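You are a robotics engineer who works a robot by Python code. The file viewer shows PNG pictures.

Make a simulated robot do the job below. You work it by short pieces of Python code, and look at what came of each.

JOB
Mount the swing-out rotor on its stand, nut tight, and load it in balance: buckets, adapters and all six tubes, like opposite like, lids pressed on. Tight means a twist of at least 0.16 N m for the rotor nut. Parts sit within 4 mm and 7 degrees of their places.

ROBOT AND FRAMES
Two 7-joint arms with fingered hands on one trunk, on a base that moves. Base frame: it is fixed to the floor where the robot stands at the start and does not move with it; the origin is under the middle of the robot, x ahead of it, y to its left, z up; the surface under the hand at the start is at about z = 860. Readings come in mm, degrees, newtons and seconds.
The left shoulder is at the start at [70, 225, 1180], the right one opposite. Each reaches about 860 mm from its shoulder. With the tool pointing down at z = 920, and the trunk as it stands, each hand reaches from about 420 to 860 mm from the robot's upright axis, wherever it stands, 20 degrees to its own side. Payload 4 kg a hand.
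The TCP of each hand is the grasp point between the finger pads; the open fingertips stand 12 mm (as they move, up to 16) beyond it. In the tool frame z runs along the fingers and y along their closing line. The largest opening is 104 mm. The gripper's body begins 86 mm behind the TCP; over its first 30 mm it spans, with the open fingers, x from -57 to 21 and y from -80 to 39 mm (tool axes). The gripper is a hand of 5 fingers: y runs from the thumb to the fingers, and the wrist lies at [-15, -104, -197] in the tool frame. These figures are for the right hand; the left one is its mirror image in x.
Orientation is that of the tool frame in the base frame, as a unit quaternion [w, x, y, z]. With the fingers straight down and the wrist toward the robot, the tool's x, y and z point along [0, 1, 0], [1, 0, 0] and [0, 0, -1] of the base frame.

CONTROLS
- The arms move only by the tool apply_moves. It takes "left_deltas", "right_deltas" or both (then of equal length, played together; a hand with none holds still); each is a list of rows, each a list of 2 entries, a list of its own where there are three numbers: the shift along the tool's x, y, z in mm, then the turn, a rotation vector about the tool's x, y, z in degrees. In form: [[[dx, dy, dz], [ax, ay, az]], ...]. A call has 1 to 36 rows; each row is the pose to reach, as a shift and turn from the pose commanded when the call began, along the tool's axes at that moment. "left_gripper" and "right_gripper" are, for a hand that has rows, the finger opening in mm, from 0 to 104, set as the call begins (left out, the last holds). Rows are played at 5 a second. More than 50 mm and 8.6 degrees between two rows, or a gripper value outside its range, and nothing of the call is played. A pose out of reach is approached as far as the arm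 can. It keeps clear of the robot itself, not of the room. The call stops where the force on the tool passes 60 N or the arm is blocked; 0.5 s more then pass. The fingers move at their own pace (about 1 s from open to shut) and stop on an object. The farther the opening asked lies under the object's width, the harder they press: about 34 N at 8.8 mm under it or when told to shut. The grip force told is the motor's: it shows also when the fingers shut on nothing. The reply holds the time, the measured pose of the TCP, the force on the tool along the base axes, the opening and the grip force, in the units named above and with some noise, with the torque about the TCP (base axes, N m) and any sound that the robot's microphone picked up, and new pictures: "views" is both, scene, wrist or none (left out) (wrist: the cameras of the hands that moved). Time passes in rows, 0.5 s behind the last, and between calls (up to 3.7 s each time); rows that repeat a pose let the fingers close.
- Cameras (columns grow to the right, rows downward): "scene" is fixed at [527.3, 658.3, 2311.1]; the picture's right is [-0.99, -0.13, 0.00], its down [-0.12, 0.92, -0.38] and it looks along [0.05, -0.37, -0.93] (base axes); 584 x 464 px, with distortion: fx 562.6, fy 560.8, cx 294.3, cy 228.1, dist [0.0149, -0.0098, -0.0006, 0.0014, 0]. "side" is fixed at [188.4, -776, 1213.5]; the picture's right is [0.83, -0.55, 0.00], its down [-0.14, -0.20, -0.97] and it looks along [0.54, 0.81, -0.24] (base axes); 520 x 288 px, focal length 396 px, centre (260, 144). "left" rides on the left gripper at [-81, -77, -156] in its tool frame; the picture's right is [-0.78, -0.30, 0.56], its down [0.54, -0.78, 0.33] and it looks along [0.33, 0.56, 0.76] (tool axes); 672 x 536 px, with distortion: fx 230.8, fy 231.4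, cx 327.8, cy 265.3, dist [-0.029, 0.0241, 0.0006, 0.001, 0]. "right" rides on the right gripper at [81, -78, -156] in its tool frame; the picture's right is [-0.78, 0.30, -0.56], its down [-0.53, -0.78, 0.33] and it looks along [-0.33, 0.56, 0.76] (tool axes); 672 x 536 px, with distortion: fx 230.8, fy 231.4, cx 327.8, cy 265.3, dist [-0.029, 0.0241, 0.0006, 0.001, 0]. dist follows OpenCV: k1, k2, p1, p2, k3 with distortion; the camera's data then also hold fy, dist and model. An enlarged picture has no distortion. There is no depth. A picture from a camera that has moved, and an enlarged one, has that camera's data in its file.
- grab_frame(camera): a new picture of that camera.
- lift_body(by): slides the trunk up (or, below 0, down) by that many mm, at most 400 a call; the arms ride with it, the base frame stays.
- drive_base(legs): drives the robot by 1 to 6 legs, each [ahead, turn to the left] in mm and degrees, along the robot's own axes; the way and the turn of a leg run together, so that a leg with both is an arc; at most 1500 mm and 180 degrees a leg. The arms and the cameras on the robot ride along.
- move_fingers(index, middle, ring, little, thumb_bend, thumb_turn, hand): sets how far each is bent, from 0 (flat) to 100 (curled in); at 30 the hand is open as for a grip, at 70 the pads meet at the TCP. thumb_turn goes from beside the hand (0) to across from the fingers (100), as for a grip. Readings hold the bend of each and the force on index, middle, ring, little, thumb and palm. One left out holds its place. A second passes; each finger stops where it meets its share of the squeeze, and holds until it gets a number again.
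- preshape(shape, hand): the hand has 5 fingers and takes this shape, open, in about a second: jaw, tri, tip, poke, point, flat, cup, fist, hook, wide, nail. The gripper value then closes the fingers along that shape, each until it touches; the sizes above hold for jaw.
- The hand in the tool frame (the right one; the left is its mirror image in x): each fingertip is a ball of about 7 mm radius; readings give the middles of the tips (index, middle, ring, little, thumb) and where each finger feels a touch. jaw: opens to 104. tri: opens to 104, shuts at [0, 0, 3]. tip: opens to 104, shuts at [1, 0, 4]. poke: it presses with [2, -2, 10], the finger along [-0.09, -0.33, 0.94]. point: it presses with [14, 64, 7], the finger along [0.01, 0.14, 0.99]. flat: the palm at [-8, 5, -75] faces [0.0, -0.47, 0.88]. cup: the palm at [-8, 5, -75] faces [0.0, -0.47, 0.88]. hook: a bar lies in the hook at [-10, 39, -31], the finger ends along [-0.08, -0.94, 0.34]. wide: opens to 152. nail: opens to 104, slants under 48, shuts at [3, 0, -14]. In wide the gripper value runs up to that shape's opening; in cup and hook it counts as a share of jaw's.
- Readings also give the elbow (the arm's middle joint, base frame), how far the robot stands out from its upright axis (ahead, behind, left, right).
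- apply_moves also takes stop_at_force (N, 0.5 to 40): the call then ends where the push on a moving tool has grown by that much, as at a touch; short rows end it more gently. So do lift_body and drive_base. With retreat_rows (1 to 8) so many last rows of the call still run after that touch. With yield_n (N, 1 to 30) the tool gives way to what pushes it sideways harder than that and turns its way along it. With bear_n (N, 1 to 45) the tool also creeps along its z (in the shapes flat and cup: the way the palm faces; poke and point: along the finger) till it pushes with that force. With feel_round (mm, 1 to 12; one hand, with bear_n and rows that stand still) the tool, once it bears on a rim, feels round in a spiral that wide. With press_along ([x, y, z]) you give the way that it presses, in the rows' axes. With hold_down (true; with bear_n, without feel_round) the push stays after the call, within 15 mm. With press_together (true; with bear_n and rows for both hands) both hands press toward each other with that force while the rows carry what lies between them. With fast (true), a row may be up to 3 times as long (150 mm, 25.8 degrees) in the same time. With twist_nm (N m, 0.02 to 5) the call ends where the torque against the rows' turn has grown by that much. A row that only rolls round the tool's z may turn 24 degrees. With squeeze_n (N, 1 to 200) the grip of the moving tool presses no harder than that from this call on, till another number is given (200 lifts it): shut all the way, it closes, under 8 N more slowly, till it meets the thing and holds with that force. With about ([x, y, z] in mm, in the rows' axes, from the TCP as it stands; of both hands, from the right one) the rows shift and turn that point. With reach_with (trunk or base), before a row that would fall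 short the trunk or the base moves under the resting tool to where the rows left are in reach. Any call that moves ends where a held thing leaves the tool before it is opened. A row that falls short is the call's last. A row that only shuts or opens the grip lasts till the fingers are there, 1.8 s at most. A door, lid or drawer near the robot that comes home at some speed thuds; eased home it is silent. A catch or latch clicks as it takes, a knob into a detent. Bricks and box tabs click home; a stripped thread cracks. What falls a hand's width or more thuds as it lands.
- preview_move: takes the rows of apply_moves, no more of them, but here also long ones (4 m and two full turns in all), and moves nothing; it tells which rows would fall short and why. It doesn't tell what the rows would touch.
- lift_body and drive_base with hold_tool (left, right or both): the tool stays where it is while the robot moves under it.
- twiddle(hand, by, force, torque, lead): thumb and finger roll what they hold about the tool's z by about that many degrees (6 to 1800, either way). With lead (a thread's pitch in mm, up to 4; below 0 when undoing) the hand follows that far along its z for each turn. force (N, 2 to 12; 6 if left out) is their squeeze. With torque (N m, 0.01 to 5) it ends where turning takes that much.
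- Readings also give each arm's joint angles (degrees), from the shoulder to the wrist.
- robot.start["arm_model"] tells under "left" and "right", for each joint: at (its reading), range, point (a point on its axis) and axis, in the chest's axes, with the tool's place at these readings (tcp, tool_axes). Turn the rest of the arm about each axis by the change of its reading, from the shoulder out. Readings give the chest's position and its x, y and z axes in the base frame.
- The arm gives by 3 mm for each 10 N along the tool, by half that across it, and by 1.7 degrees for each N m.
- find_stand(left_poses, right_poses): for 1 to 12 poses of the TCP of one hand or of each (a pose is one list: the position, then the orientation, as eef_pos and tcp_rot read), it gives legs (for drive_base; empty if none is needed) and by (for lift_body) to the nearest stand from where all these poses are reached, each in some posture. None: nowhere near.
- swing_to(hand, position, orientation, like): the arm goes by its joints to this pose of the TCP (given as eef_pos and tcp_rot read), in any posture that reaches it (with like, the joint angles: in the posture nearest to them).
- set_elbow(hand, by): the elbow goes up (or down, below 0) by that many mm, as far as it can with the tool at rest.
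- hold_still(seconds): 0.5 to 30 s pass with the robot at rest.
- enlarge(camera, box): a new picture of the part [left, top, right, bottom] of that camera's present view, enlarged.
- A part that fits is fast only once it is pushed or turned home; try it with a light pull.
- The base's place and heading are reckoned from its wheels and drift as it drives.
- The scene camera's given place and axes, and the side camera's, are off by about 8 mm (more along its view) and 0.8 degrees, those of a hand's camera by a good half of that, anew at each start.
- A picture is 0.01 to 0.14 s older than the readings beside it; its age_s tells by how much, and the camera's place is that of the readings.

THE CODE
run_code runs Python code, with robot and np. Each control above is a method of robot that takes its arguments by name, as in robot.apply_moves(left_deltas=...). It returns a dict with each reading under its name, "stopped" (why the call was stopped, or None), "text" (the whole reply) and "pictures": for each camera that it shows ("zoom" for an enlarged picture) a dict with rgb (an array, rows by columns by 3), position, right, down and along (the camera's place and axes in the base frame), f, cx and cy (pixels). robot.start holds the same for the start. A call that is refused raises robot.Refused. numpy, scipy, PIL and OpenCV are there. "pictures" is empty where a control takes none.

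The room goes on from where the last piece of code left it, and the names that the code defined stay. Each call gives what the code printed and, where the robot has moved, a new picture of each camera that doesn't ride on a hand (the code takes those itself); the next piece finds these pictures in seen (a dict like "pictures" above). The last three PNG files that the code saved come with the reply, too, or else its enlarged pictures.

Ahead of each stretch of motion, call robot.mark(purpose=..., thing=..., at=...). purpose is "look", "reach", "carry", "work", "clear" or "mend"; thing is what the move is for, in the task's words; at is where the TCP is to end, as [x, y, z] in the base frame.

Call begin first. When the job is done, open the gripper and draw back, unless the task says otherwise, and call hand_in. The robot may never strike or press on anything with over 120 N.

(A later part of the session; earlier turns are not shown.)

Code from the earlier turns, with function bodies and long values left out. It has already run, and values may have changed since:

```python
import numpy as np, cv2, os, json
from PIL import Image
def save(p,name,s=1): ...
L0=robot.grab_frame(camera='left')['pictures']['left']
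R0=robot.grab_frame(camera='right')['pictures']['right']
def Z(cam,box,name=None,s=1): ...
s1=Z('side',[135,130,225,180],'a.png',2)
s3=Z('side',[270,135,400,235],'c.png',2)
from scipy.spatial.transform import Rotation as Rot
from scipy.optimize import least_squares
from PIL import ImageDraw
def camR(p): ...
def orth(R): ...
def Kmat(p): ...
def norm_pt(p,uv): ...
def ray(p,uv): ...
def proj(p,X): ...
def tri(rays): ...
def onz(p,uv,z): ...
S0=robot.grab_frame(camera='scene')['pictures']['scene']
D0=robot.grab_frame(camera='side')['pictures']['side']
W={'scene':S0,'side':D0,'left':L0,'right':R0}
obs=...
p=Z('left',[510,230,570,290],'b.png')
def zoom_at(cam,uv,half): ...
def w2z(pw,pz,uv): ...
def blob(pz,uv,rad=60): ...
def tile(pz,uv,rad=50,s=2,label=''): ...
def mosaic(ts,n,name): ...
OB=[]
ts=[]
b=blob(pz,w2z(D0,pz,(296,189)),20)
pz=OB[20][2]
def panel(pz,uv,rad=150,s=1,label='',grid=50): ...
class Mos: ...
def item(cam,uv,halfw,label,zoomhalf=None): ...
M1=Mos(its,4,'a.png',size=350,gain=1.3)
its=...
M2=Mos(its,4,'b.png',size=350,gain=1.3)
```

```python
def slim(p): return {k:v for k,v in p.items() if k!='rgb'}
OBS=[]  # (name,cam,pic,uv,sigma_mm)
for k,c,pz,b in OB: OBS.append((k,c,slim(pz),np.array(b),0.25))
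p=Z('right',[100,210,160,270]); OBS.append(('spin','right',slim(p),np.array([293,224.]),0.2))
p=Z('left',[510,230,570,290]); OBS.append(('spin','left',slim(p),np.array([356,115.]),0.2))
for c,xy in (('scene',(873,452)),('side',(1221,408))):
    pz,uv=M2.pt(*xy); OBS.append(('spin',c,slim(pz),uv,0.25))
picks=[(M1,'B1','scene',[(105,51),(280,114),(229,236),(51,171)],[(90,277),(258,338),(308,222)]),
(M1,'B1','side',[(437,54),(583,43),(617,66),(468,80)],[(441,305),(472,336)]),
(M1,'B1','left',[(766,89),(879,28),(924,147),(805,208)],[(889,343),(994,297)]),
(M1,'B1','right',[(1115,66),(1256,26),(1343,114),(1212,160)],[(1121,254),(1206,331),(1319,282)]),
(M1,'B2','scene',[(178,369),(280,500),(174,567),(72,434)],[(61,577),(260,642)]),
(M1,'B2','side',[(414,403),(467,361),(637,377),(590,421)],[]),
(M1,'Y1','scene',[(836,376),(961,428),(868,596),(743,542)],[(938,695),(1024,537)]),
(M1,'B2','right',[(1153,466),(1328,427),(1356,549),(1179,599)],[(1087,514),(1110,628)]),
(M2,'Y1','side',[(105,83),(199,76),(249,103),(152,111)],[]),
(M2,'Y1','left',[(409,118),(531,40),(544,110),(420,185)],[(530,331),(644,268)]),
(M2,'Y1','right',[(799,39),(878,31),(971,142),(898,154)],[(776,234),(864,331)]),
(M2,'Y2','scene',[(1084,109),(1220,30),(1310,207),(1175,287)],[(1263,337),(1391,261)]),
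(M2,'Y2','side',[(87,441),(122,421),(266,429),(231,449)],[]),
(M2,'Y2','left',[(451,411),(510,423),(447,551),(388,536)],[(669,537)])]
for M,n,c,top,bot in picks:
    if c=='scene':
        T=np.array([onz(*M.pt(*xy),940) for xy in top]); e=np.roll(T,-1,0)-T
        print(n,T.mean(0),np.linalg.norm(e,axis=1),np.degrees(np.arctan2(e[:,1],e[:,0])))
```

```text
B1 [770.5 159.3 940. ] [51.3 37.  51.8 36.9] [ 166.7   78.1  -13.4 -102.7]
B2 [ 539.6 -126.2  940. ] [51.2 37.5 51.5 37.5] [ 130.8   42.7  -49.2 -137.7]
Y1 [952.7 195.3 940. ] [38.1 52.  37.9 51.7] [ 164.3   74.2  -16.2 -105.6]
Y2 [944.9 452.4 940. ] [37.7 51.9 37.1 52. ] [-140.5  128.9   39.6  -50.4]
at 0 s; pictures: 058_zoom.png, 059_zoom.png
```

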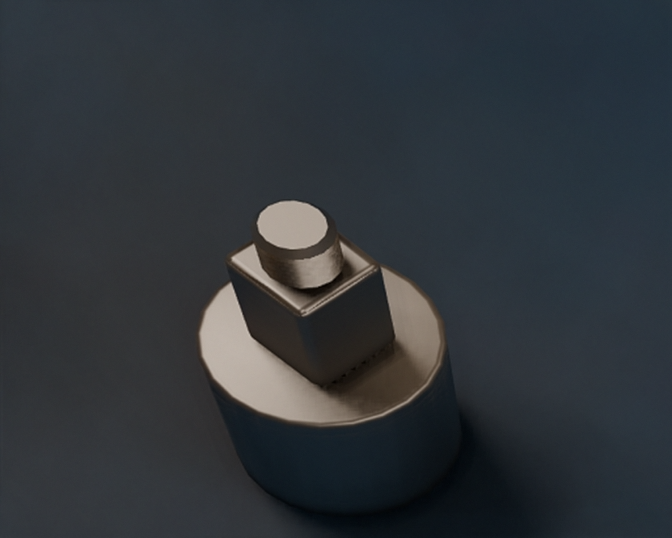

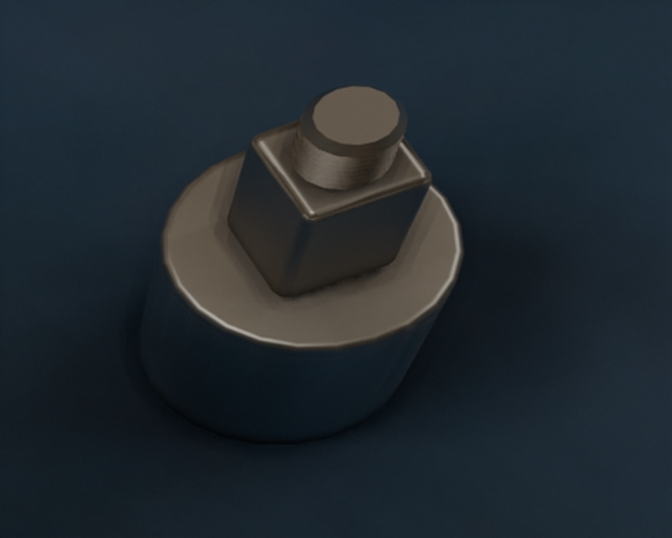

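```python
def Rz(a):
    a=np.radians(a); c,s=np.cos(a),np.sin(a); return np.array([[c,-s,0],[s,c,0],[0,0,1.]])
SG=np.array([[1,1],[-1,1],[-1,-1],[1,-1.]])
def boxc(x,y,yaw,a,b,z): return np.c_[SG*[a/2,b/2],np.zeros(4)]@Rz(yaw).T+[x,y,z]
ad0={'B1':[770.5,159.3,166.7],'B2':[539.6,-126.2,130.8],'Y1':[952.7,195.3,74.3],'Y2':[944.9,452.4,129.2]}
for M,n,c,top,bot in picks:
    pz=M.pt(*top[0])[0]; T=np.array([M.pt(*xy)[1] for xy in top])
    P=proj(pz,boxc(*ad0[n],52,37,940)); Pb=proj(pz,boxc(*ad0[n],52,37,860)); off=T.mean(0)-P.mean(0)
    best=min(((np.sum((T-(P[idx]+off))**2),idx) for idx in [list(np.roll(range(4),k))[::s] for k in range(4) for s in(1,-1)]),key=lambda t:t[0])
    for uv,i in zip(T,best[1]): OBS.append(((n,'t',int(i)),c,slim(pz),uv,0.35))
    for xy in bot:
        uv=M.pt(*xy)[1]; i=int(np.argmin(np.linalg.norm(Pb+off-uv,axis=1))); OBS.append(((n,'b',i),c,slim(pz),uv,0.4))
CAMS=['scene','side','left','right']
CP={c:np.zeros(6) for c in CAMS}
def corr(p,cam,cp=None):
    cp=CP[cam] if cp is None else cp
    R=orth(camR(p)); q=dict(p)
    q['position']=np.array(p['position'],float)+R.T@cp[:3]
    Rn=(R.T@Rot.from_rotvec(np.radians(cp[3:])).as_matrix()).T
    q['right'],q['down'],q['along']=Rn; q['cam']=cam; return q
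PT={k:tri([ray(W[c],uv) for c,uv in o.items()])[0] for k,o in obs.items() if k!='nut'}
def BA(OBS,PT,ad,dims,extra=None,verbose=True):
    pn=list(PT); an=list(ad)
    x0=np.r_[np.concatenate([CP[c] for c in CAMS]),np.concatenate([PT[k] for k in pn]),np.concatenate([ad[k] for k in an]),dims]
    pre=[(n,c,np.array(p['position'],float),orth(camR(p)),norm_pt(p,uv)[0],s) for n,c,p,uv,s in OBS]
    def un(x):
        cp={c:x[6*i:6*i+6] for i,c in enumerate(CAMS)}; o=24
        pt={k:x[o+3*i:o+3*i+3] for i,k in enumerate(pn)}; o+=3*len(pn)
        a={k:x[o+3*i:o+3*i+3] for i,k in enumerate(an)}; return cp,pt,a,x[-4:]
    def f(x,raw=False):
        cp,pt,a,d=un(x); r=[]; Rc={c:Rot.from_rotvec(np.radians(cp[c][3:])).as_matrix() for c in CAMS}
        bx={(k,t):boxc(*a[k],d[0],d[1],d[3]+(d[2] if t=='t' else 0)) for k in an for t in 'tb'}
        for n,c,pos,R,nn,s in pre:
            X=pt[n] if isinstance(n,str) else bx[(n[0],n[1])][n[2]]
            Xc=Rc[c].T@(R@(X-pos)-cp[c][:3]); e=(Xc[:2]-nn*Xc[2])/np.sqrt(1+0.5*(nn@nn))
            r.append(e if raw else e/s)
        if raw: return np.array(r)
        r=list(np.concatenate(r))
        for c in CAMS:
            sp,sr=((6,0.5) if c in('scene','side') else (3,0.3))
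            r+=list(cp[c][:3]/np.array([sp,sp,sp*1.5]))+list(cp[c][3:]/sr)
        r.append((d[3]-860)/3)
        zs=[pt[k][2] for k in('s1','s2','s3','s4')]; r+=list((np.array(zs)-np.mean(zs))/0.1)
        zs=[pt[k][2] for k in('r1','r2','r3')]; r+=list((np.array(zs)-np.mean(zs))/0.1)
        r+=list((np.mean([pt[k][:2] for k in('s1','s2','s3','s4')],0)-pt['spin'][:2])/0.1)
        if extra: r+=list(extra(cp,pt,a,d))
        return np.array(r)
    s=least_squares(f,x0,loss='soft_l1',f_scale=2.0,x_scale='jac')
    cp,pt,a,d=un(s.x); e=f(s.x,True); 
    cov=np.linalg.inv(s.jac.T@s.jac); sd=un(np.sqrt(np.diag(cov)))
    if verbose:
        with np.printoptions(precision=2):
            for c in CAMS: print(c,cp[c],sd[0][c])
            for k in pn: print(k,pt[k],sd[1][k])
            for k in an: print(k,a[k])
            print(d,sd[3]); print('rms',np.sqrt((e**2).mean()),[(OBS[i][0],OBS[i][1],e[i]) for i in np.argsort(-np.linalg.norm(e,axis=1))[:6]])
    return cp,pt,a,d
cp,PT,AD,DIM=BA(OBS,PT,{k:np.array(v) for k,v in ad0.items()},np.array([52,37,80,860.])); CP.update(cp)
```

```text
scene [ 5.06  0.07 -4.27 -0.97  0.29  0.08] [3.35 2.82 6.34 0.08 0.1  0.16]
side [ 0.94 -0.49  2.52  0.13  0.04 -0.21] [3.4  2.08 4.63 0.02 0.16 0.07]
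left [ 2.5  -1.98  0.33 -0.01  0.17  0.14] [2.25 2.15 2.24 0.11 0.07 0.13]
right [-2.31 -1.3  -1.64 -0.25 -0.1  -0.25] [2.19 2.14 2.3  0.11 0.09 0.13]
spin [541.24 112.58 964.75] [2.3  2.22 2.12]
s1 [609.18  13.33 875.32] [2.37 2.28 2.33]
s2 [441.96  44.56 875.34] [2.27 2.19 2.33]
s3 [640.4  180.67 875.31] [2.45 2.34 2.33]
s4 [473.19 211.92 875.32] [2.31 2.29 2.33]
r1 [ 716.36 -135.78  906.34] [2.61 2.57 2.25]
r2 [735.79 -33.63 906.29] [2.61 2.44 2.25]
r3 [897.09 -63.59 906.32] [3.08 2.71 2.25]
B1 [752.69 186.36 166.79]
B2 [523.   -93.88 131.29]
Y1 [932.95 221.87  74.08]
Y2 [927.25 475.83 129.32]
[ 50.89  36.84  87.43 860.53] [0.26 0.2  0.44 2.36]
rms 0.23822845843730228 [(('Y2', 't', 3), 'side', array([1.37, 0.22])), (('B1', 'b', 0), 'right', array([-0.61,  0.38])), (('Y2', 't', 3), 'left', array([ 0.61, -0.22])), (('B2', 'b', 2), 'scene', array([-0.61, -0.22])), (('B2', 't', 3), 'right', array([-0.62,  0.15])), (('Y1', 't', 3), 'right', array([0.  , 0.63]))]
at 0 s; pictures: none, as the robot has not moved
```

```python
def wide(cam): 
    return corr(robot.grab_frame(camera=cam)['pictures'][cam],cam)
WC={c:corr(W[c],c) for c in CAMS}
def it3(cam,X,half,label='',wc=None):
    w=wc or WC[cam]; uv=proj(w,X)[0]; dist=(np.array(X)-w['position'])@w['along']
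    n=norm_pt(w,uv)[0]
    hw=half*w['f']/dist*np.sqrt(1+0.6*(n@n))
    raw=zoom_at(cam,uv,max(45,hw*1.27) if cam!='side' else max(24,hw)); pz=corr(raw,cam); pz['raw']=slim(raw)
    return (pz,proj(pz,X)[0],int(hw*pz['f']/w['f']),label+' '+cam)
for n,uv in {'K1':(335,127),'K2':(274,112),'K3':(232,92),'K4':(330,314)}.items(): print(n,onz(WC['scene'],uv,925))
print('rotor',onz(WC['scene'],(244,342),885)); print('nut',onz(WC['scene'],(298,142),878))
for n,uv in {'L1':(244,204),'L2':(191,183),'L3':(196,227),'L4':(185,291)}.items(): print(n,onz(WC['scene'],uv,905))
for uv in [(226,51),(417,99),(318,446),(85,365)]: print('table',onz(WC['scene'],uv,860.5))
KB={n:onz(WC['scene'],uv,925) for n,uv in {'K1':(335,127),'K2':(274,112),'K3':(232,92),'K4':(330,314)}.items()}
its=[it3(c,[*KB[n][:2],900],55,n) for n,c in [('K1','scene'),('K1','side'),('K1','right'),('K4','scene'),('K4','side'),('K4','left')]]
M3=Mos(its,3,'a.png',size=450,gain=1.3)
its=[it3(c,[*KB[n][:2],900],55,n) for n,c in [('K2','scene'),('K2','side'),('K2','right'),('K3','scene'),('K3','side')]]+[it3('side',[*onz(WC['scene'],(298,142),878)[:2],870],25,'nut')]
M4=Mos(its,3,'b.png',size=450,gain=1.3)
```

```text
K1 [ 510.1 -195.9  925. ]
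K2 [ 689.2 -222.6  925. ]
K3 [ 820.4 -273.9  925. ]
K4 [467.  343.4 925. ]
rotor [673.3 433.9 885. ]
nut [ 611.2 -160.7  878. ]
L1 [731.4  65.9 905. ]
L2 [887.1  22.2 905. ]
L3 [848.4 149.5 905. ]
L4 [842.6 327.5 905. ]
table [ 878.6 -465.5  860.5]
table [ 272.9 -365.5  860.5]
table [459.4 653.2 860.5]
table [1064.9  539.   860.5]
at 0 s; pictures: a.png, b.png
```

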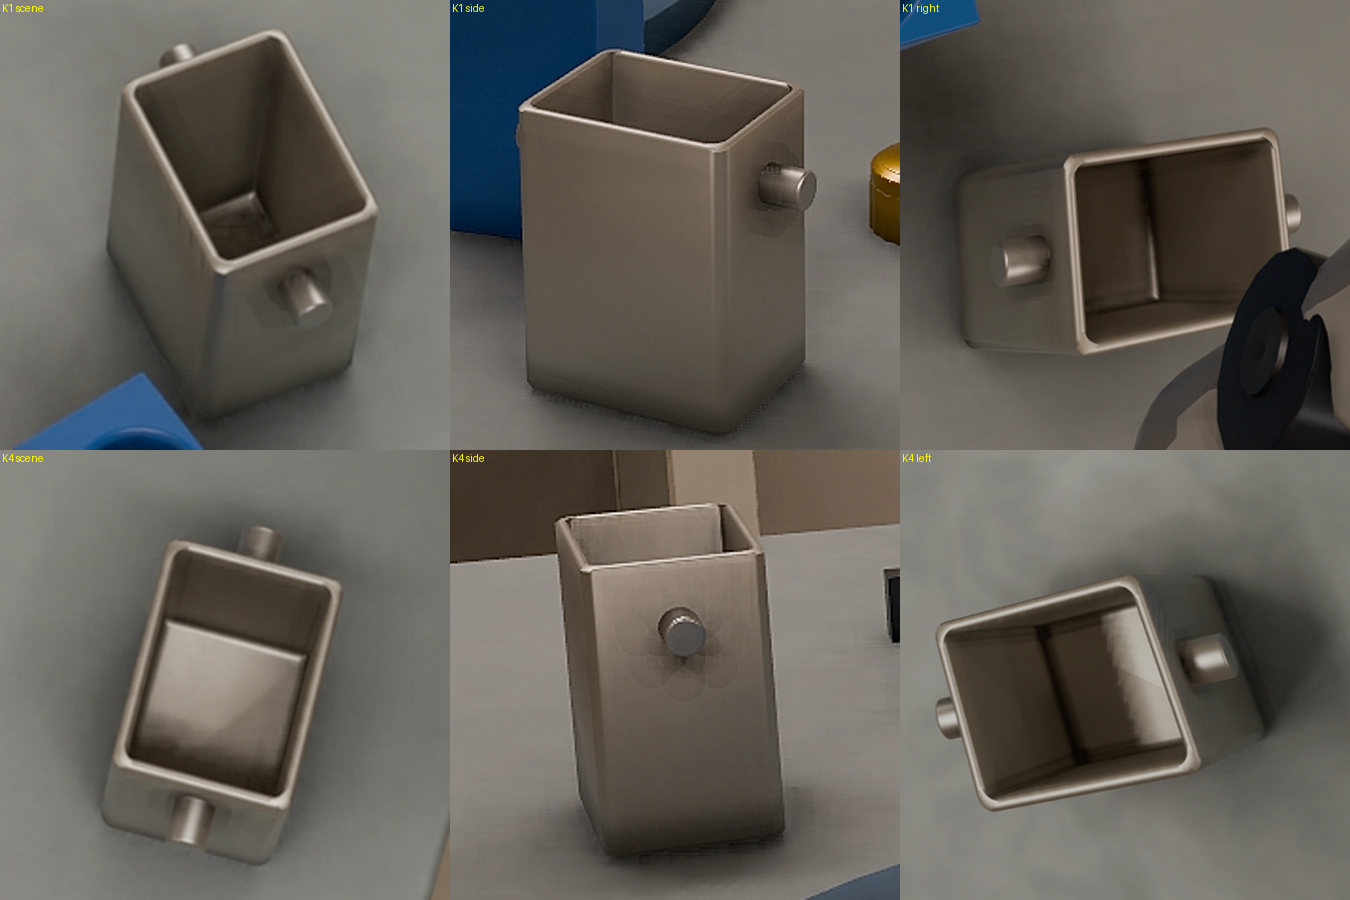

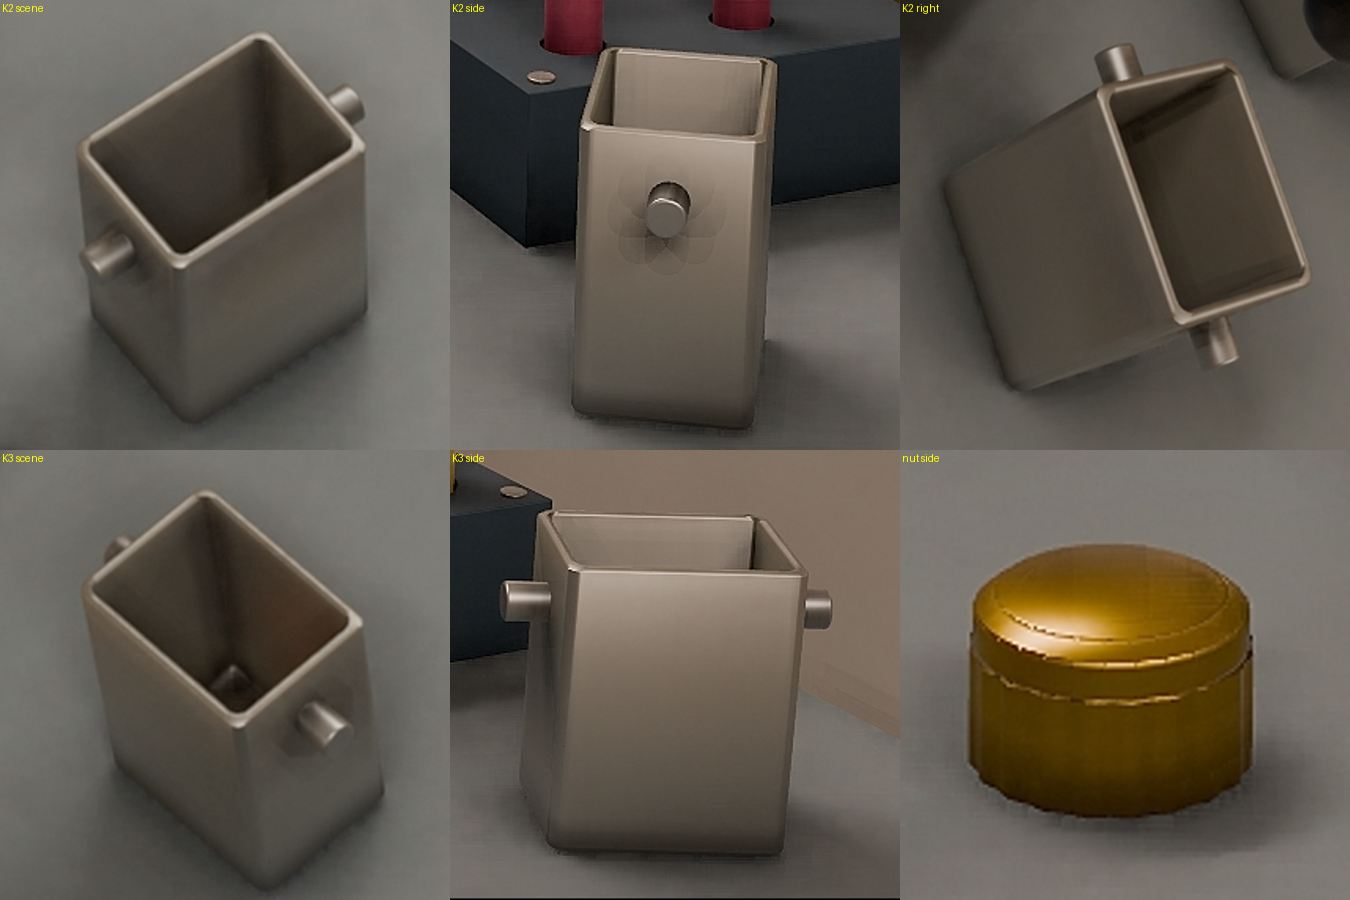

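```python
def fitrect(views,z0,ab0,fix=None):
    # views: list of (pz,[uv...]) corners of a level rectangle; returns x,y,yaw,a,b,z
    pz,uvs=views[0]; T=np.array([onz(pz,uv,z0) for uv in uvs]); e=np.roll(T,-1,0)-T; L=np.linalg.norm(e,axis=1); i=int(np.argmax(L))
    x=np.r_[T.mean(0)[:2],np.degrees(np.arctan2(e[i,1],e[i,0])),ab0,z0]
    def f(x):
        C=boxc(*x); r=[]
        for pz,uvs in views:
            for uv in uvs:
                o,d=ray(pz,uv); cr=np.cross(C-o,d); r+=list(cr[np.argmin(np.linalg.norm(cr,axis=1))])
        if fix is not None: r+=list((x[3:]-fix)*10)
        return np.array(r)
    s=least_squares(f,x,loss='soft_l1',f_scale=0.5); x=s.x.copy(); x[2]=(x[2]+90)%180-90
    return x,round(float(np.sqrt(np.mean(s.fun**2)*1.5)),2)
def V(M,pts): return (M.pt(*pts[0])[0],[M.pt(*p)[1] for p in pts])
kv={'K1':[V(M3,[(130,88),(274,35),(371,208),(221,266)]),V(M3,[(525,106),(612,51),(797,87),(720,148)]),V(M3,[(1073,163),(1272,133),(1085,346)])],
'K4':[V(M3,[(176,547),(336,586),(284,802),(121,760)]),V(M3,[(563,519),(721,505),(757,550),(587,569)]),V(M3,[(943,628),(1132,582),(1193,765),(990,804)])],
'K2':[V(M4,[(85,148),(260,37),(358,142),(180,261)]),V(M4,[(588,124),(612,49),(771,60),(763,138)]),V(M4,[(1106,92),(1232,66),(1305,277),(1182,317)])],
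'K3':[V(M4,[(90,589),(205,494),(355,621),(238,720)]),V(M4,[(545,513),(760,516),(802,574),(575,568)])]}
KB={}
for k,v in kv.items():
    KB[k],e=fitrect(v,935,[55,40]); print(k,KB[k],e)
def T3(*a): return tri([ray(*M.pt(x,y)) for M,x,y in a])
for k,a in {'K1':[(M3,807,190),(M3,315,311),(M3,1000,265)],'K4':[(M3,684,636)],'K2':[(M4,666,218),(M4,91,266)],'K3':[(M4,506,601),(M4,340,735)]}.items():
    if len(a)>1:
        X,e=T3(*a); print(k,'pin',Rz(KB[k][2]).T@(X-[*KB[k][:2],0]),e)
RC=np.array([673.3,433.9,880])
its=[it3('scene',RC,125,'rotor'),it3('left',RC,125,'rotor')]
M5=Mos(its,2,'a.png',size=750,gain=1.8)
its=[it3('side',RC,120,'rotor')]
save((255*(its[0][0]['rgb']/255.)**(1/1.8)).astype(np.uint8),'b.png',2.5); SR=its[0][0]
```

```text
K1 [ 507.1 -196.6  -59.1   53.3   39.5  935.1] 0.25
K4 [467.3 350.4  82.3  53.4  39.9 934.8] 0.36
K2 [ 689.3 -222.8   44.4   53.4   39.3  935. ] 0.48
K3 [ 817.4 -271.   -37.1   53.5   39.2  934.8] 0.32
K1 pin [ -9.5   5.6 894.5] [42.1, 22.1, 21.0]
K2 pin [ 30.2  -3.8 893.7] [9.0, 9.0]
K3 pin [-39.   -1.1 918.8] [0.3, 0.3]
at 0 s; pictures: a.png, b.png
```

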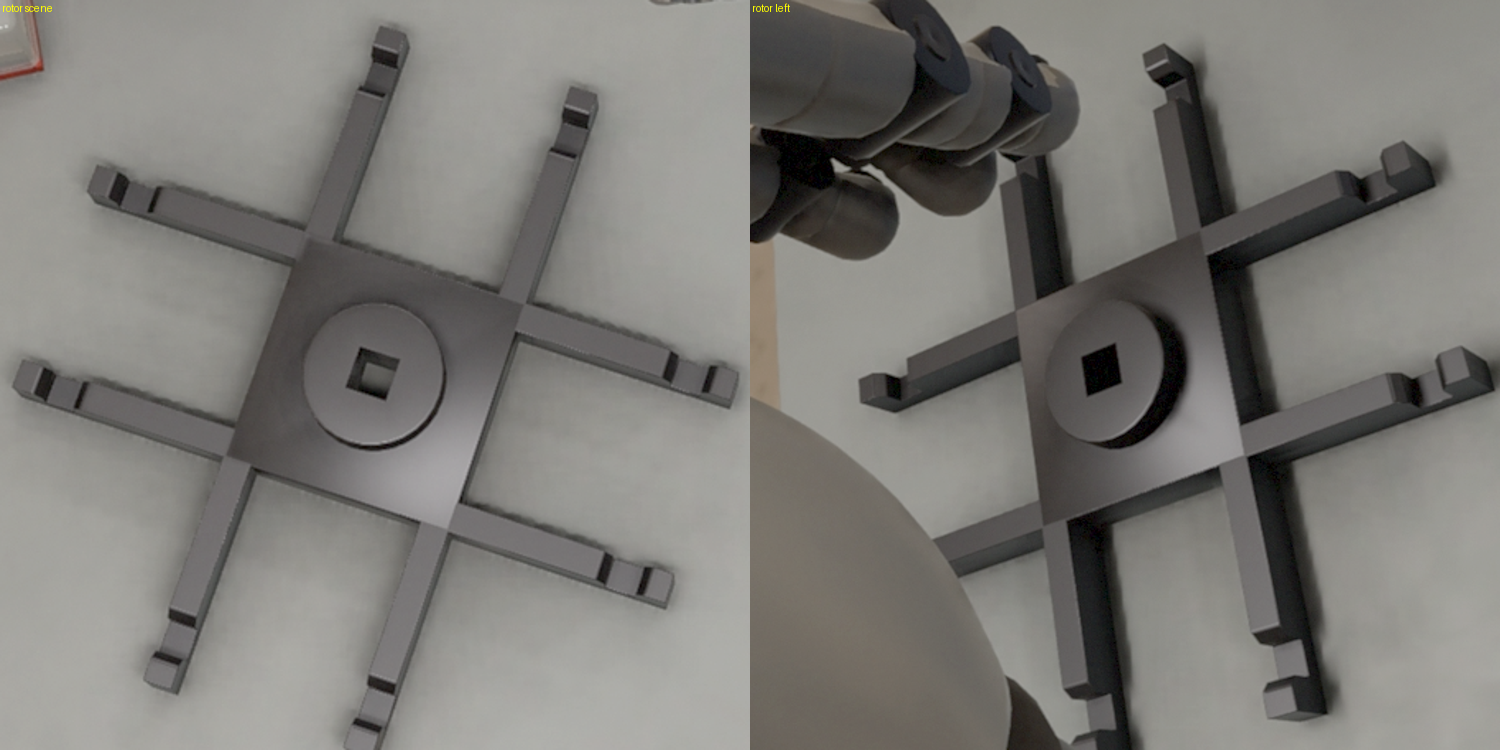

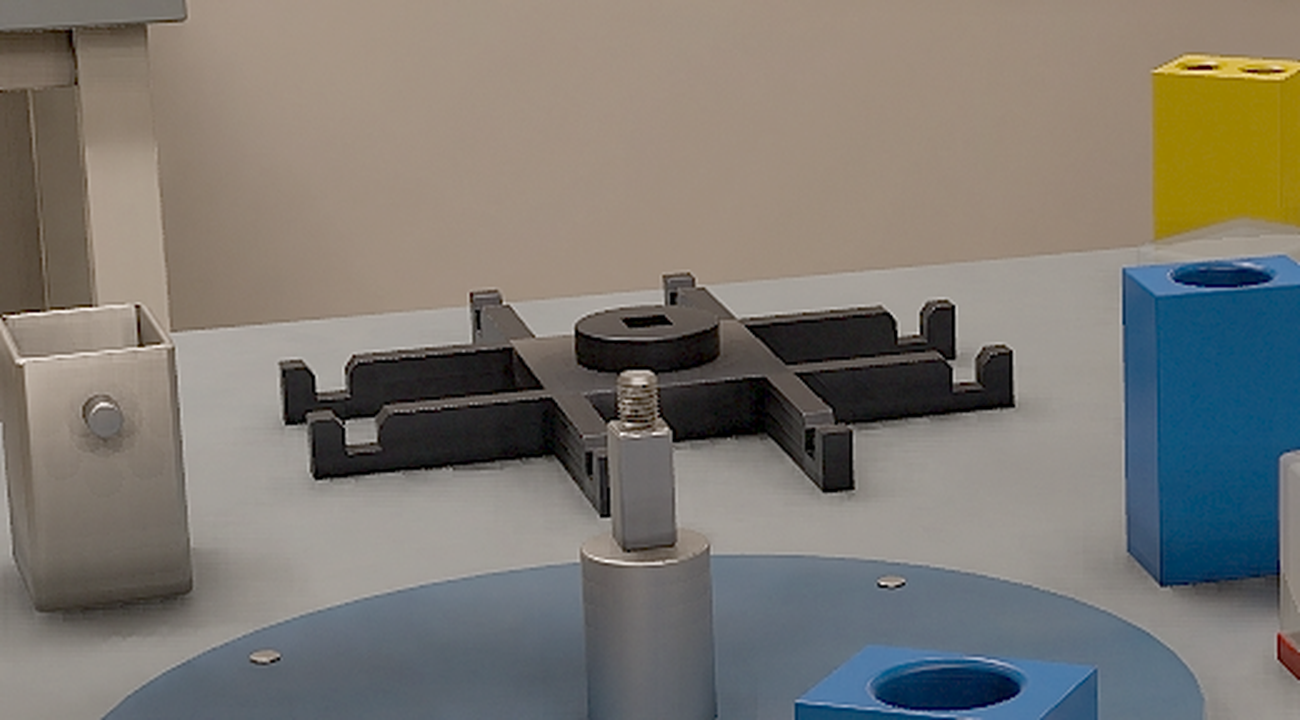

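```python
rp,e=fitrect([V(M5,[(306,234),(526,303),(449,533),(227,456)]),V(M5,[(1016,311),(1201,230),(1245,456),(1043,527)])],885,[80,80]); print('plate',rp,e)
rh,e=fitrect([V(M5,[(360,347),(400,359),(387,401),(346,387)]),V(M5,[(1082,357),(1115,343),(1122,384),(1088,397)]),(SR,[np.array(q)/2.5-0.3 for q in [(623,318),(662,314),(673,323),(633,327)]])],895,[15,15]); print('hole',rh,e)
def loc(X,o): return Rz(o[2]).T@(np.array(X)-[o[0],o[1],0])
for xy in [(163,187),(154,215),(101,165),(88,192),(119,172),(110,199),(669,351),(661,379),(738,373),(729,401),(721,367),(712,395),(303,375),(443,375),(292,261),(336,243)]:
    print(xy,loc(onz(*M5.pt(*xy),rp[5]),rp))
# side view: near face of the arm
def onplane(p,uv,o,axis,val):
    c,d=ray(p,uv); c=loc(c,o); d=Rz(o[2]).T@d; return c+d*(val-c[axis])/d[axis]
print('cam in rotor frame',loc(SR['position'],rp))
for xy in [(127,352),(124,283),(155,283),(164,292),(165,323),(203,319),(204,287),(216,274),(946,268),(945,203),(918,205),(908,220),(908,248),(874,250),(873,222),(862,208)]:
    uv=np.array(xy)/2-0.25; pp=corr(s1,'side'); 
    print(xy,onplane(pp,uv,rp,0,np.sign(loc(SR['position'],rp)[0])*rp[3]/2),onplane(pp,uv,rp,1,np.sign(loc(SR['position'],rp)[1])*rp[3]/2))
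sp=PT['spin']
its=[it3(c,sp-[0,0,30],38,'sp') for c in CAMS]
M6=Mos(its,2,'a.png',size=600,gain=1.4)
```

```text
plate [672.7 435.2  79.6  79.2  79.2 880.3] 0.29
hole [673.  435.1  -9.6  14.1  13.9 892.5] 0.29
(163, 187) [-39.5 -91.9 880.3]
(154, 215) [-29.5 -91.4 880.3]
(101, 165) [ -40.1 -114.9  880.3]
(88, 192) [ -30.  -115.8  880.3]
(119, 172) [ -39.7 -108.1  880.3]
(110, 199) [ -30.  -107.7  880.3]
(669, 351) [-39.4  90.9 880.3]
(661, 379) [-29.6  91.3 880.3]
(738, 373) [-39.5 115.4 880.3]
(729, 401) [-29.7 115.4 880.3]
(721, 367) [-39.7 109.3 880.3]
(712, 395) [-29.8 109.3 880.3]
(303, 375) [  6.1 -24.2 880.3]
(443, 375) [ -8.4  20.7 880.3]
(292, 261) [-29.1 -41.  880.3]
(336, 243) [-39.5 -28.9 880.3]
cam in rotor frame [-1276.8   255.4  1213.4]
(127, 352) [-39.6 115.7 860.7] [634.9  39.6 668.4]
(124, 283) [-39.6 115.3 880.1] [628.6  39.6 700.1]
(155, 283) [-39.6 107.2 879.3] [524.   39.6 727.1]
(164, 292) [-39.6 104.9 876.5] [497.5  39.6 730.2]
(165, 323) [-39.6 105.2 867.7] [500.8  39.6 716.7]
(203, 319) [-39.6  95.1 867.8] [388.4  39.6 748.2]
(204, 287) [-39.6  94.3 876.8] [380.   39.6 762.6]
(216, 274) [-39.6  90.9 880.1] [345.6  39.6 776.3]
(946, 268) [ -39.6 -116.5  860.2] [-558.9   39.6 1008.4]
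(945, 203) [ -39.6 -116.6  879.8] [-559.2   39.6 1019.9]
(918, 205) [ -39.6 -108.5  880. ] [-543.2   39.6 1015.7]
(908, 220) [ -39.6 -105.4  875.8] [-536.8   39.6 1011.4]
(908, 248) [ -39.6 -105.1  867.4] [-536.4   39.6 1006.3]
(874, 250) [-39.6 -94.9 867.8] [-514.8   39.6 1000.5]
(873, 222) [-39.6 -94.9 876.2] [-514.7   39.6 1005.7]
(862, 208) [-39.6 -91.7 880.7] [-507.7   39.6 1006.6]
at 0 s; pictures: a.png
```

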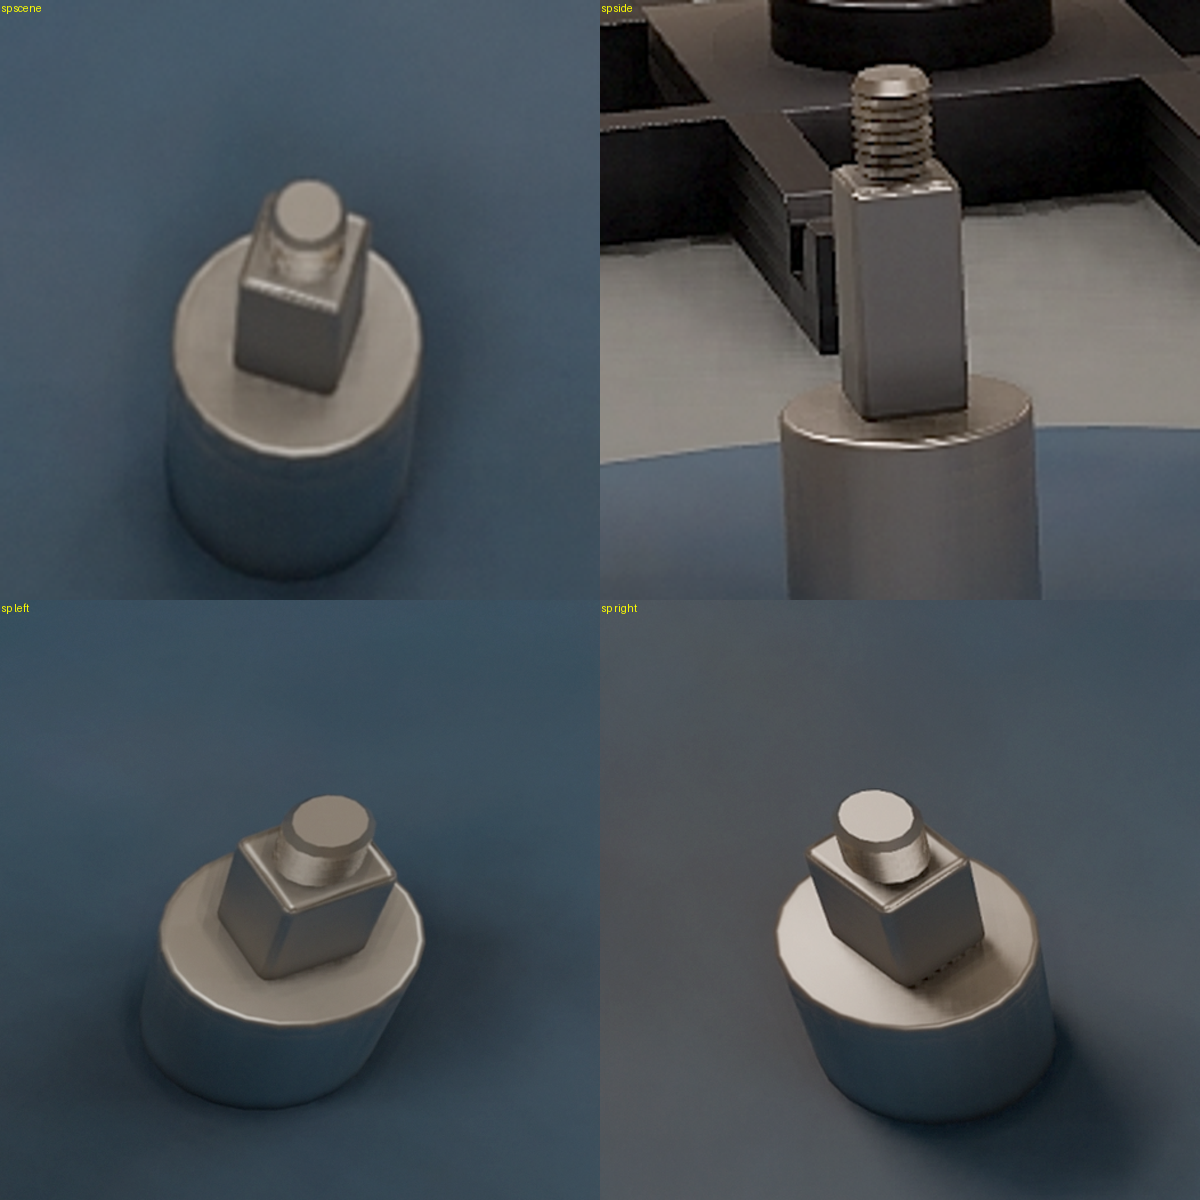

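```python
sq,e=fitrect([V(M6,[(238,843),(293,913),(398,877)]),V(M6,[(806,853),(887,913),(970,861)])][::-1][:0]+[V(M6,[(240,288),(336,309),(370,217),(272,192)]),V(M6,[(238,843),(293,913),(398,877)]),V(M6,[(806,853),(887,913),(970,861)])],950,[13,13]); print('sq',sq,e)
sb,e=fitrect([V(M6,[(240,288),(336,309),(370,217),(272,192)])],950,[13,13],fix=np.array([13,13,sq[5]])); print(sb,e)
print('square bottom',T3((M6,269,980),(M6,868,420)),T3((M6,908,988),(M6,868,420)))
print('shoulder centre',T3((M6,292,937),(M6,907,935),(M6,297,343),(M6,906,409)))
for xy in [(160,937),(424,937),(290,1026)]: print(np.linalg.norm((onz(*M6.pt(*xy),920)-sp)[:2]))
for k in ('s1','s2','s3','s4'): d=PT[k]-sp; print(np.degrees(np.arctan2(d[1],d[0]))%90,np.linalg.norm(d[:2]))
LD={n:onz(WC['scene'],uv,895) for n,uv in {'L1':(244,206),'L2':(191,185),'L3':(196,229),'L4':(185,293)}.items()}
its=[it3(c,LD[n],52,n) for n,c in [('L1','scene'),('L1','side'),('L1','left'),('L1','right'),('L3','scene'),('L3','side'),('L3','left'),('L3','right')]]
M7=Mos(its,4,'a.png',size=380,gain=1.2)
its=[it3(c,LD[n],52,n) for n,c in [('L2','scene'),('L2','left'),('L2','right'),('L4','scene'),('L4','left'),('L4','right')]]+[it3(c,[611,-161,872],25,'nut') for c in('scene','right')]
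M8=Mos(its,4,'b.png',size=380,gain=1.2)
its=[it3(c,[810,-100,940],125,'rack') for c in('scene','right')]
M9=Mos(its,2,'c.png',size=750,gain=1.2)
```

```text
sq [541.3 112.4  80.3  13.   12.8 950.8] 0.22
[541.4 112.3  80.6  13.   13.  950.8] 0.3
square bottom (array([537.5, 118.2, 917.8]), [0.7, 0.7]) (array([533.8, 107.2, 921.6]), [0.1, 0.1])
shoulder centre (array([541. , 112.7, 920.4]), [0.6, 0.2, 0.3, 0.2])
15.822083226966429
15.82530938832456
15.637443927167219
34.393099799041224 120.27540351897133
34.41478163030399 120.34817906578462
34.477080478819374 120.28752508649504
34.41528817097243 120.40811663598745
at 0 s; pictures: a.png, b.png, c.png
```

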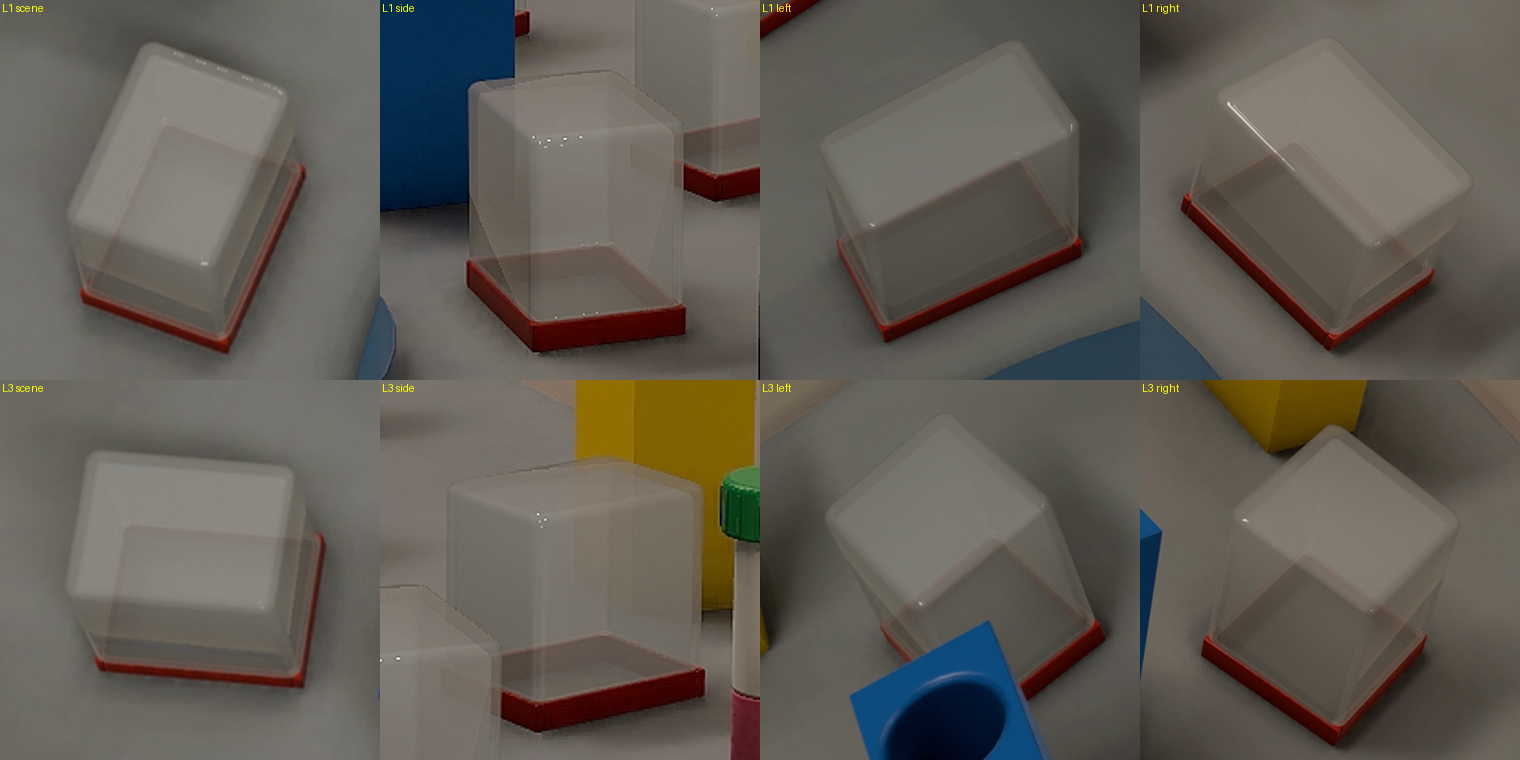

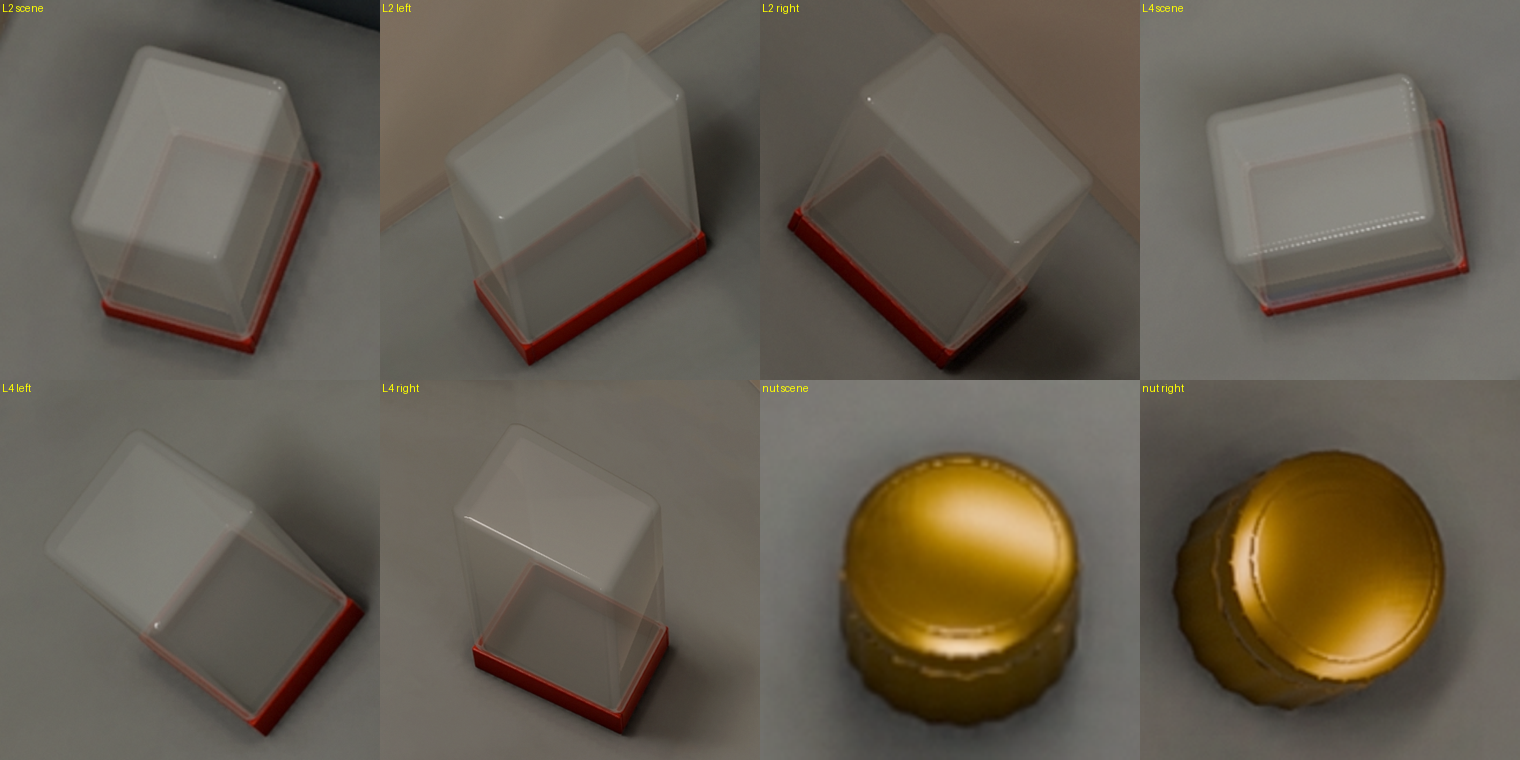

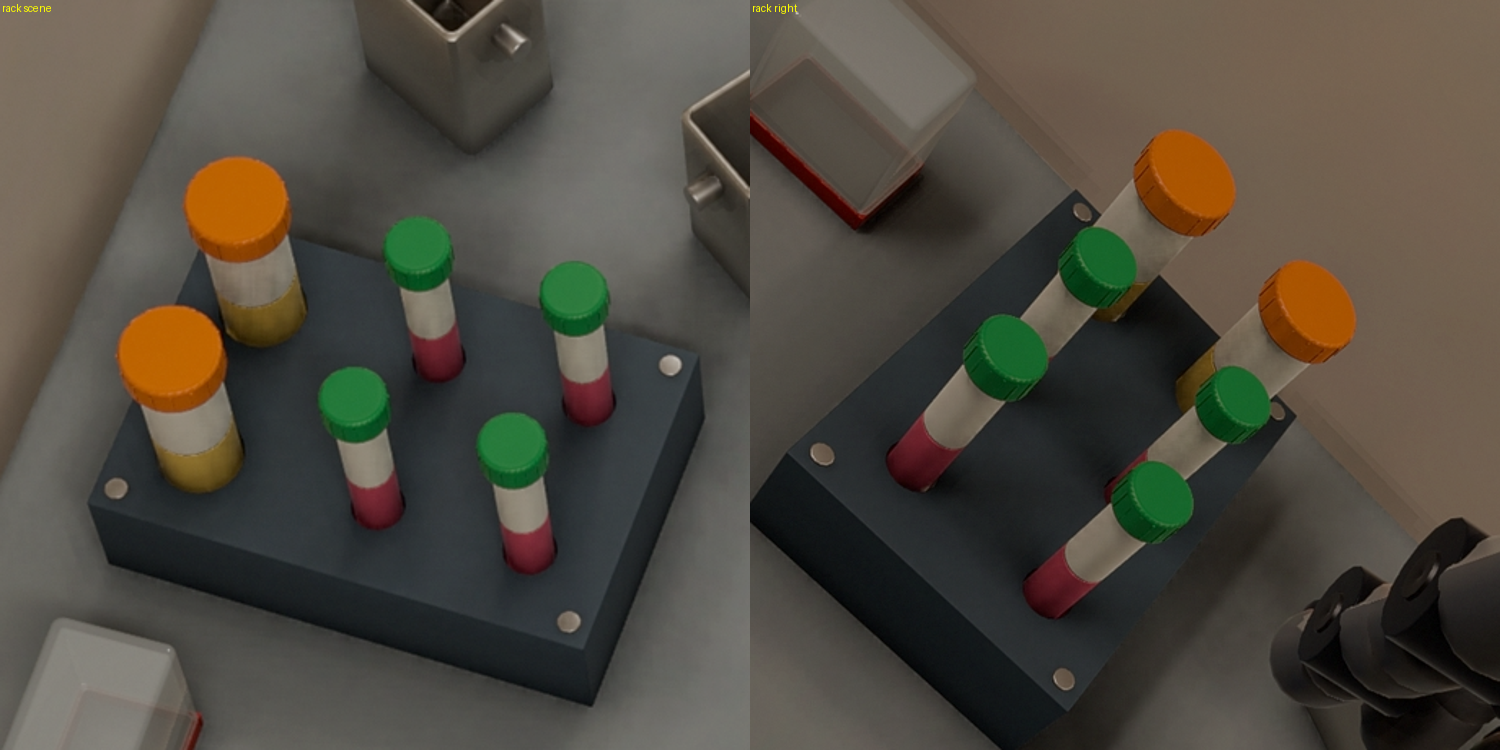

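```python
def fitrect3(views,z0,ab0,fix=None):
    pz,uvs=views[0]; T=np.array([onz(pz,uv,z0) for uv in uvs[:3]]); e=[T[1]-T[0],T[2]-T[1]]; i=int(np.argmax(np.linalg.norm(e,axis=1)))
    x=np.r_[((T[0]+T[2])/2)[:2],np.degrees(np.arctan2(e[i][1],e[i][0])),ab0,z0]
    def f(x):
        C=boxc(*x); r=[]
        for pz,uvs in views:
            for uv in uvs:
                o,d=ray(pz,uv); cr=np.cross(C-o,d); r+=list(cr[np.argmin(np.linalg.norm(cr,axis=1))])
        if fix is not None: r+=list((x[3:]-fix)*10)
        return np.array(r)
    s=least_squares(f,x,loss='soft_l1',f_scale=0.5); x=s.x.copy(); x[2]=(x[2]+90)%180-90
    return x,round(float(np.sqrt(np.mean(s.fun**2)*1.5)),2)
lv={'L1':[V(M7,[(82,300),(228,353),(305,175)]),V(M7,[(468,285),(534,352),(686,334)]),V(M7,[(838,250),(886,342),(1081,254)]),V(M7,[(1181,211),(1329,350),(1432,283)])],
'L3':[V(M7,[(99,670),(303,687),(325,543)]),V(M7,[(539,732),(705,695)]),V(M7,[(1105,639)]),V(M7,[(1202,654),(1337,746),(1424,651)])],
'L2':[V(M8,[(104,314),(253,354),(321,175)]),V(M8,[(475,295),(529,366),(707,249)]),V(M8,[(787,227),(943,369)])],
'L4':[V(M8,[(1267,316),(1469,271),(1445,123)]),V(M8,[(265,737),(364,613)]),V(M8,[(473,666),(624,734),(669,648)])]}
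for k,v in lv.items():
    LD[k],e=fitrect3(v,860.5,[60,45]); print(k,LD[k],e)
print(fitrect([V(M7,[(147,38),(292,92),(208,270),(63,218)]),V(M7,[(468,84),(613,68),(685,120),(534,138)]),V(M7,[(817,143),(1016,36),(1082,127),(873,233)]),V(M7,[(1213,100),(1327,34),(1477,182),(1376,250)])],920,[58,44]))
print('red top',T3((M7,534,325),(M7,886,329)))
s3c=corr(s3,'side')
TB={}
for k,a,b,c in [('O1',(238,202),(1315,305),(596,86)),('O2',(172,351),(1192,175),(514,53)),('G1',(418,245),(1240,399),(459,90)),('G2',(574,290),(1159,496),(338,104)),('G3',(354,396),(1104,260),(383,57)),('G4',(512,442),(1013,350),(266,69))]:
    TB[k],e=tri([ray(*M9.pt(*a)),ray(*M9.pt(*b)),ray(s3c,np.array(c)/2-.25)]); print(k,TB[k],e)
def atvert(p,uv,X):
    o,d=ray(p,uv); t=((np.array(X)[:2]-o[:2])@d[:2])/(d[:2]@d[:2]); P=o+t*d; return round(float(np.linalg.norm(P[:2]-np.array(X)[:2])),1),round(float(P[2]),1)
for k,pts in {'G4':[(239,70),(239,97),(245,120),(244,183),(244,242)],'G2':[(308,105),(308,135),(314,160),(314,223),(313,285)],'G3':[(356,58),(356,84),(361,167)],'G1':[(430,91),(430,120),(434,207)],'O1':[(552,88),(553,116),(558,150),(554,197),(552,252)],'O2':[(472,54),(473,81),(477,157)]}.items():
    print(k,[atvert(s3c,np.array(q)/2-.25,TB[k]) for q in pts])
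NUT,e=T3((M8,961,548),(M8,1346,571),(M4,1110,592)); print('nut',NUT,e,[atvert(*M4.pt(*q),NUT) for q in [(968,750),(969,640),(973,605),(1253,750),(1110,560)]])
for n,(M,c,pts) in {'B1':(M1,0,[(110,141),(221,141),(104,141),(226,141)]),'Y1':(M1,0,[(877,443),(830,528),(843,443),(911,443),(837,443)]),'Y2':(M2,0,[(1176,114),(1221,202),(1141,114),(1211,114)])}.items():
    print(n,[loc(onz(*M.pt(*q),948),AD[n]) for q in pts])
```

```text
L1 [733.6  67.5  76.5  57.5  43.8 860.7] 0.3
L3 [849.4 149.    2.4  57.4  43.8 860.6] 0.24
L2 [887.9  24.   82.   57.9  44.4 861. ] 0.3
L4 [842.2 329.7  20.   56.8  44.3 860.8] 0.45
(array([733.1,  67.6,  77.1,  56.5,  42.4, 919.5]), 0.57)
red top (array([734.4,  92.9, 847. ]), [1.8, 1.8])
O1 [ 859.5 -140.1  974.9] [0.4, 0.7, 1.0]
O2 [870.5 -81.2 975. ] [0.3, 0.6, 0.8]
G1 [ 795.6 -128.3  979.8] [0.4, 1.0, 0.8]
G2 [ 741.9 -118.2  979.7] [0.3, 1.0, 0.8]
G3 [806.9 -69.4 979.5] [0.3, 0.8, 0.5]
G4 [752.9 -59.4 979.8] [0.3, 0.6, 0.3]
G4 [(11.0, 979.5), (10.8, 968.0), (8.1, 958.2), (8.0, 931.0), (7.5, 905.1)]
G2 [(11.1, 979.7), (10.8, 967.6), (8.2, 957.5), (7.5, 931.7), (7.1, 906.0)]
G3 [(11.0, 979.2), (10.6, 967.9), (7.4, 931.5)]
G1 [(11.1, 979.6), (10.6, 967.7), (7.6, 931.5)]
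O1 [(16.9, 973.8), (15.9, 962.0), (13.1, 947.6), (13.6, 927.3), (13.2, 903.3)]
O2 [(17.3, 974.4), (16.4, 962.4), (13.1, 928.1)]
nut [ 609.3 -160.4  880.1] [0.5, 0.7, 0.3] [(15.7, 861.4), (15.6, 874.7), (15.2, 878.9), (16.1, 861.7), (0.0, 884.3)]
B1 [array([-35.7,  14.9, 948. ]), array([ -8. ,  25.4, 948. ]), array([-37.2,  14.4, 948. ]), array([ -6.8,  25.9, 948. ])]
Y1 [array([-31.3, -22.8, 948. ]), array([ -5.1, -22.6, 948. ]), array([-27.7, -31.2, 948. ]), array([-34.9, -14.5, 948. ]), array([-27.1, -32.6, 948. ])]
Y2 [array([-39.4,   2.5, 948. ]), array([-13.8,   2.5, 948. ]), array([-44. ,  -4.9, 948. ]), array([-34.8,   9.9, 948. ])]
at 0 s; pictures: none, as the robot has not moved
```

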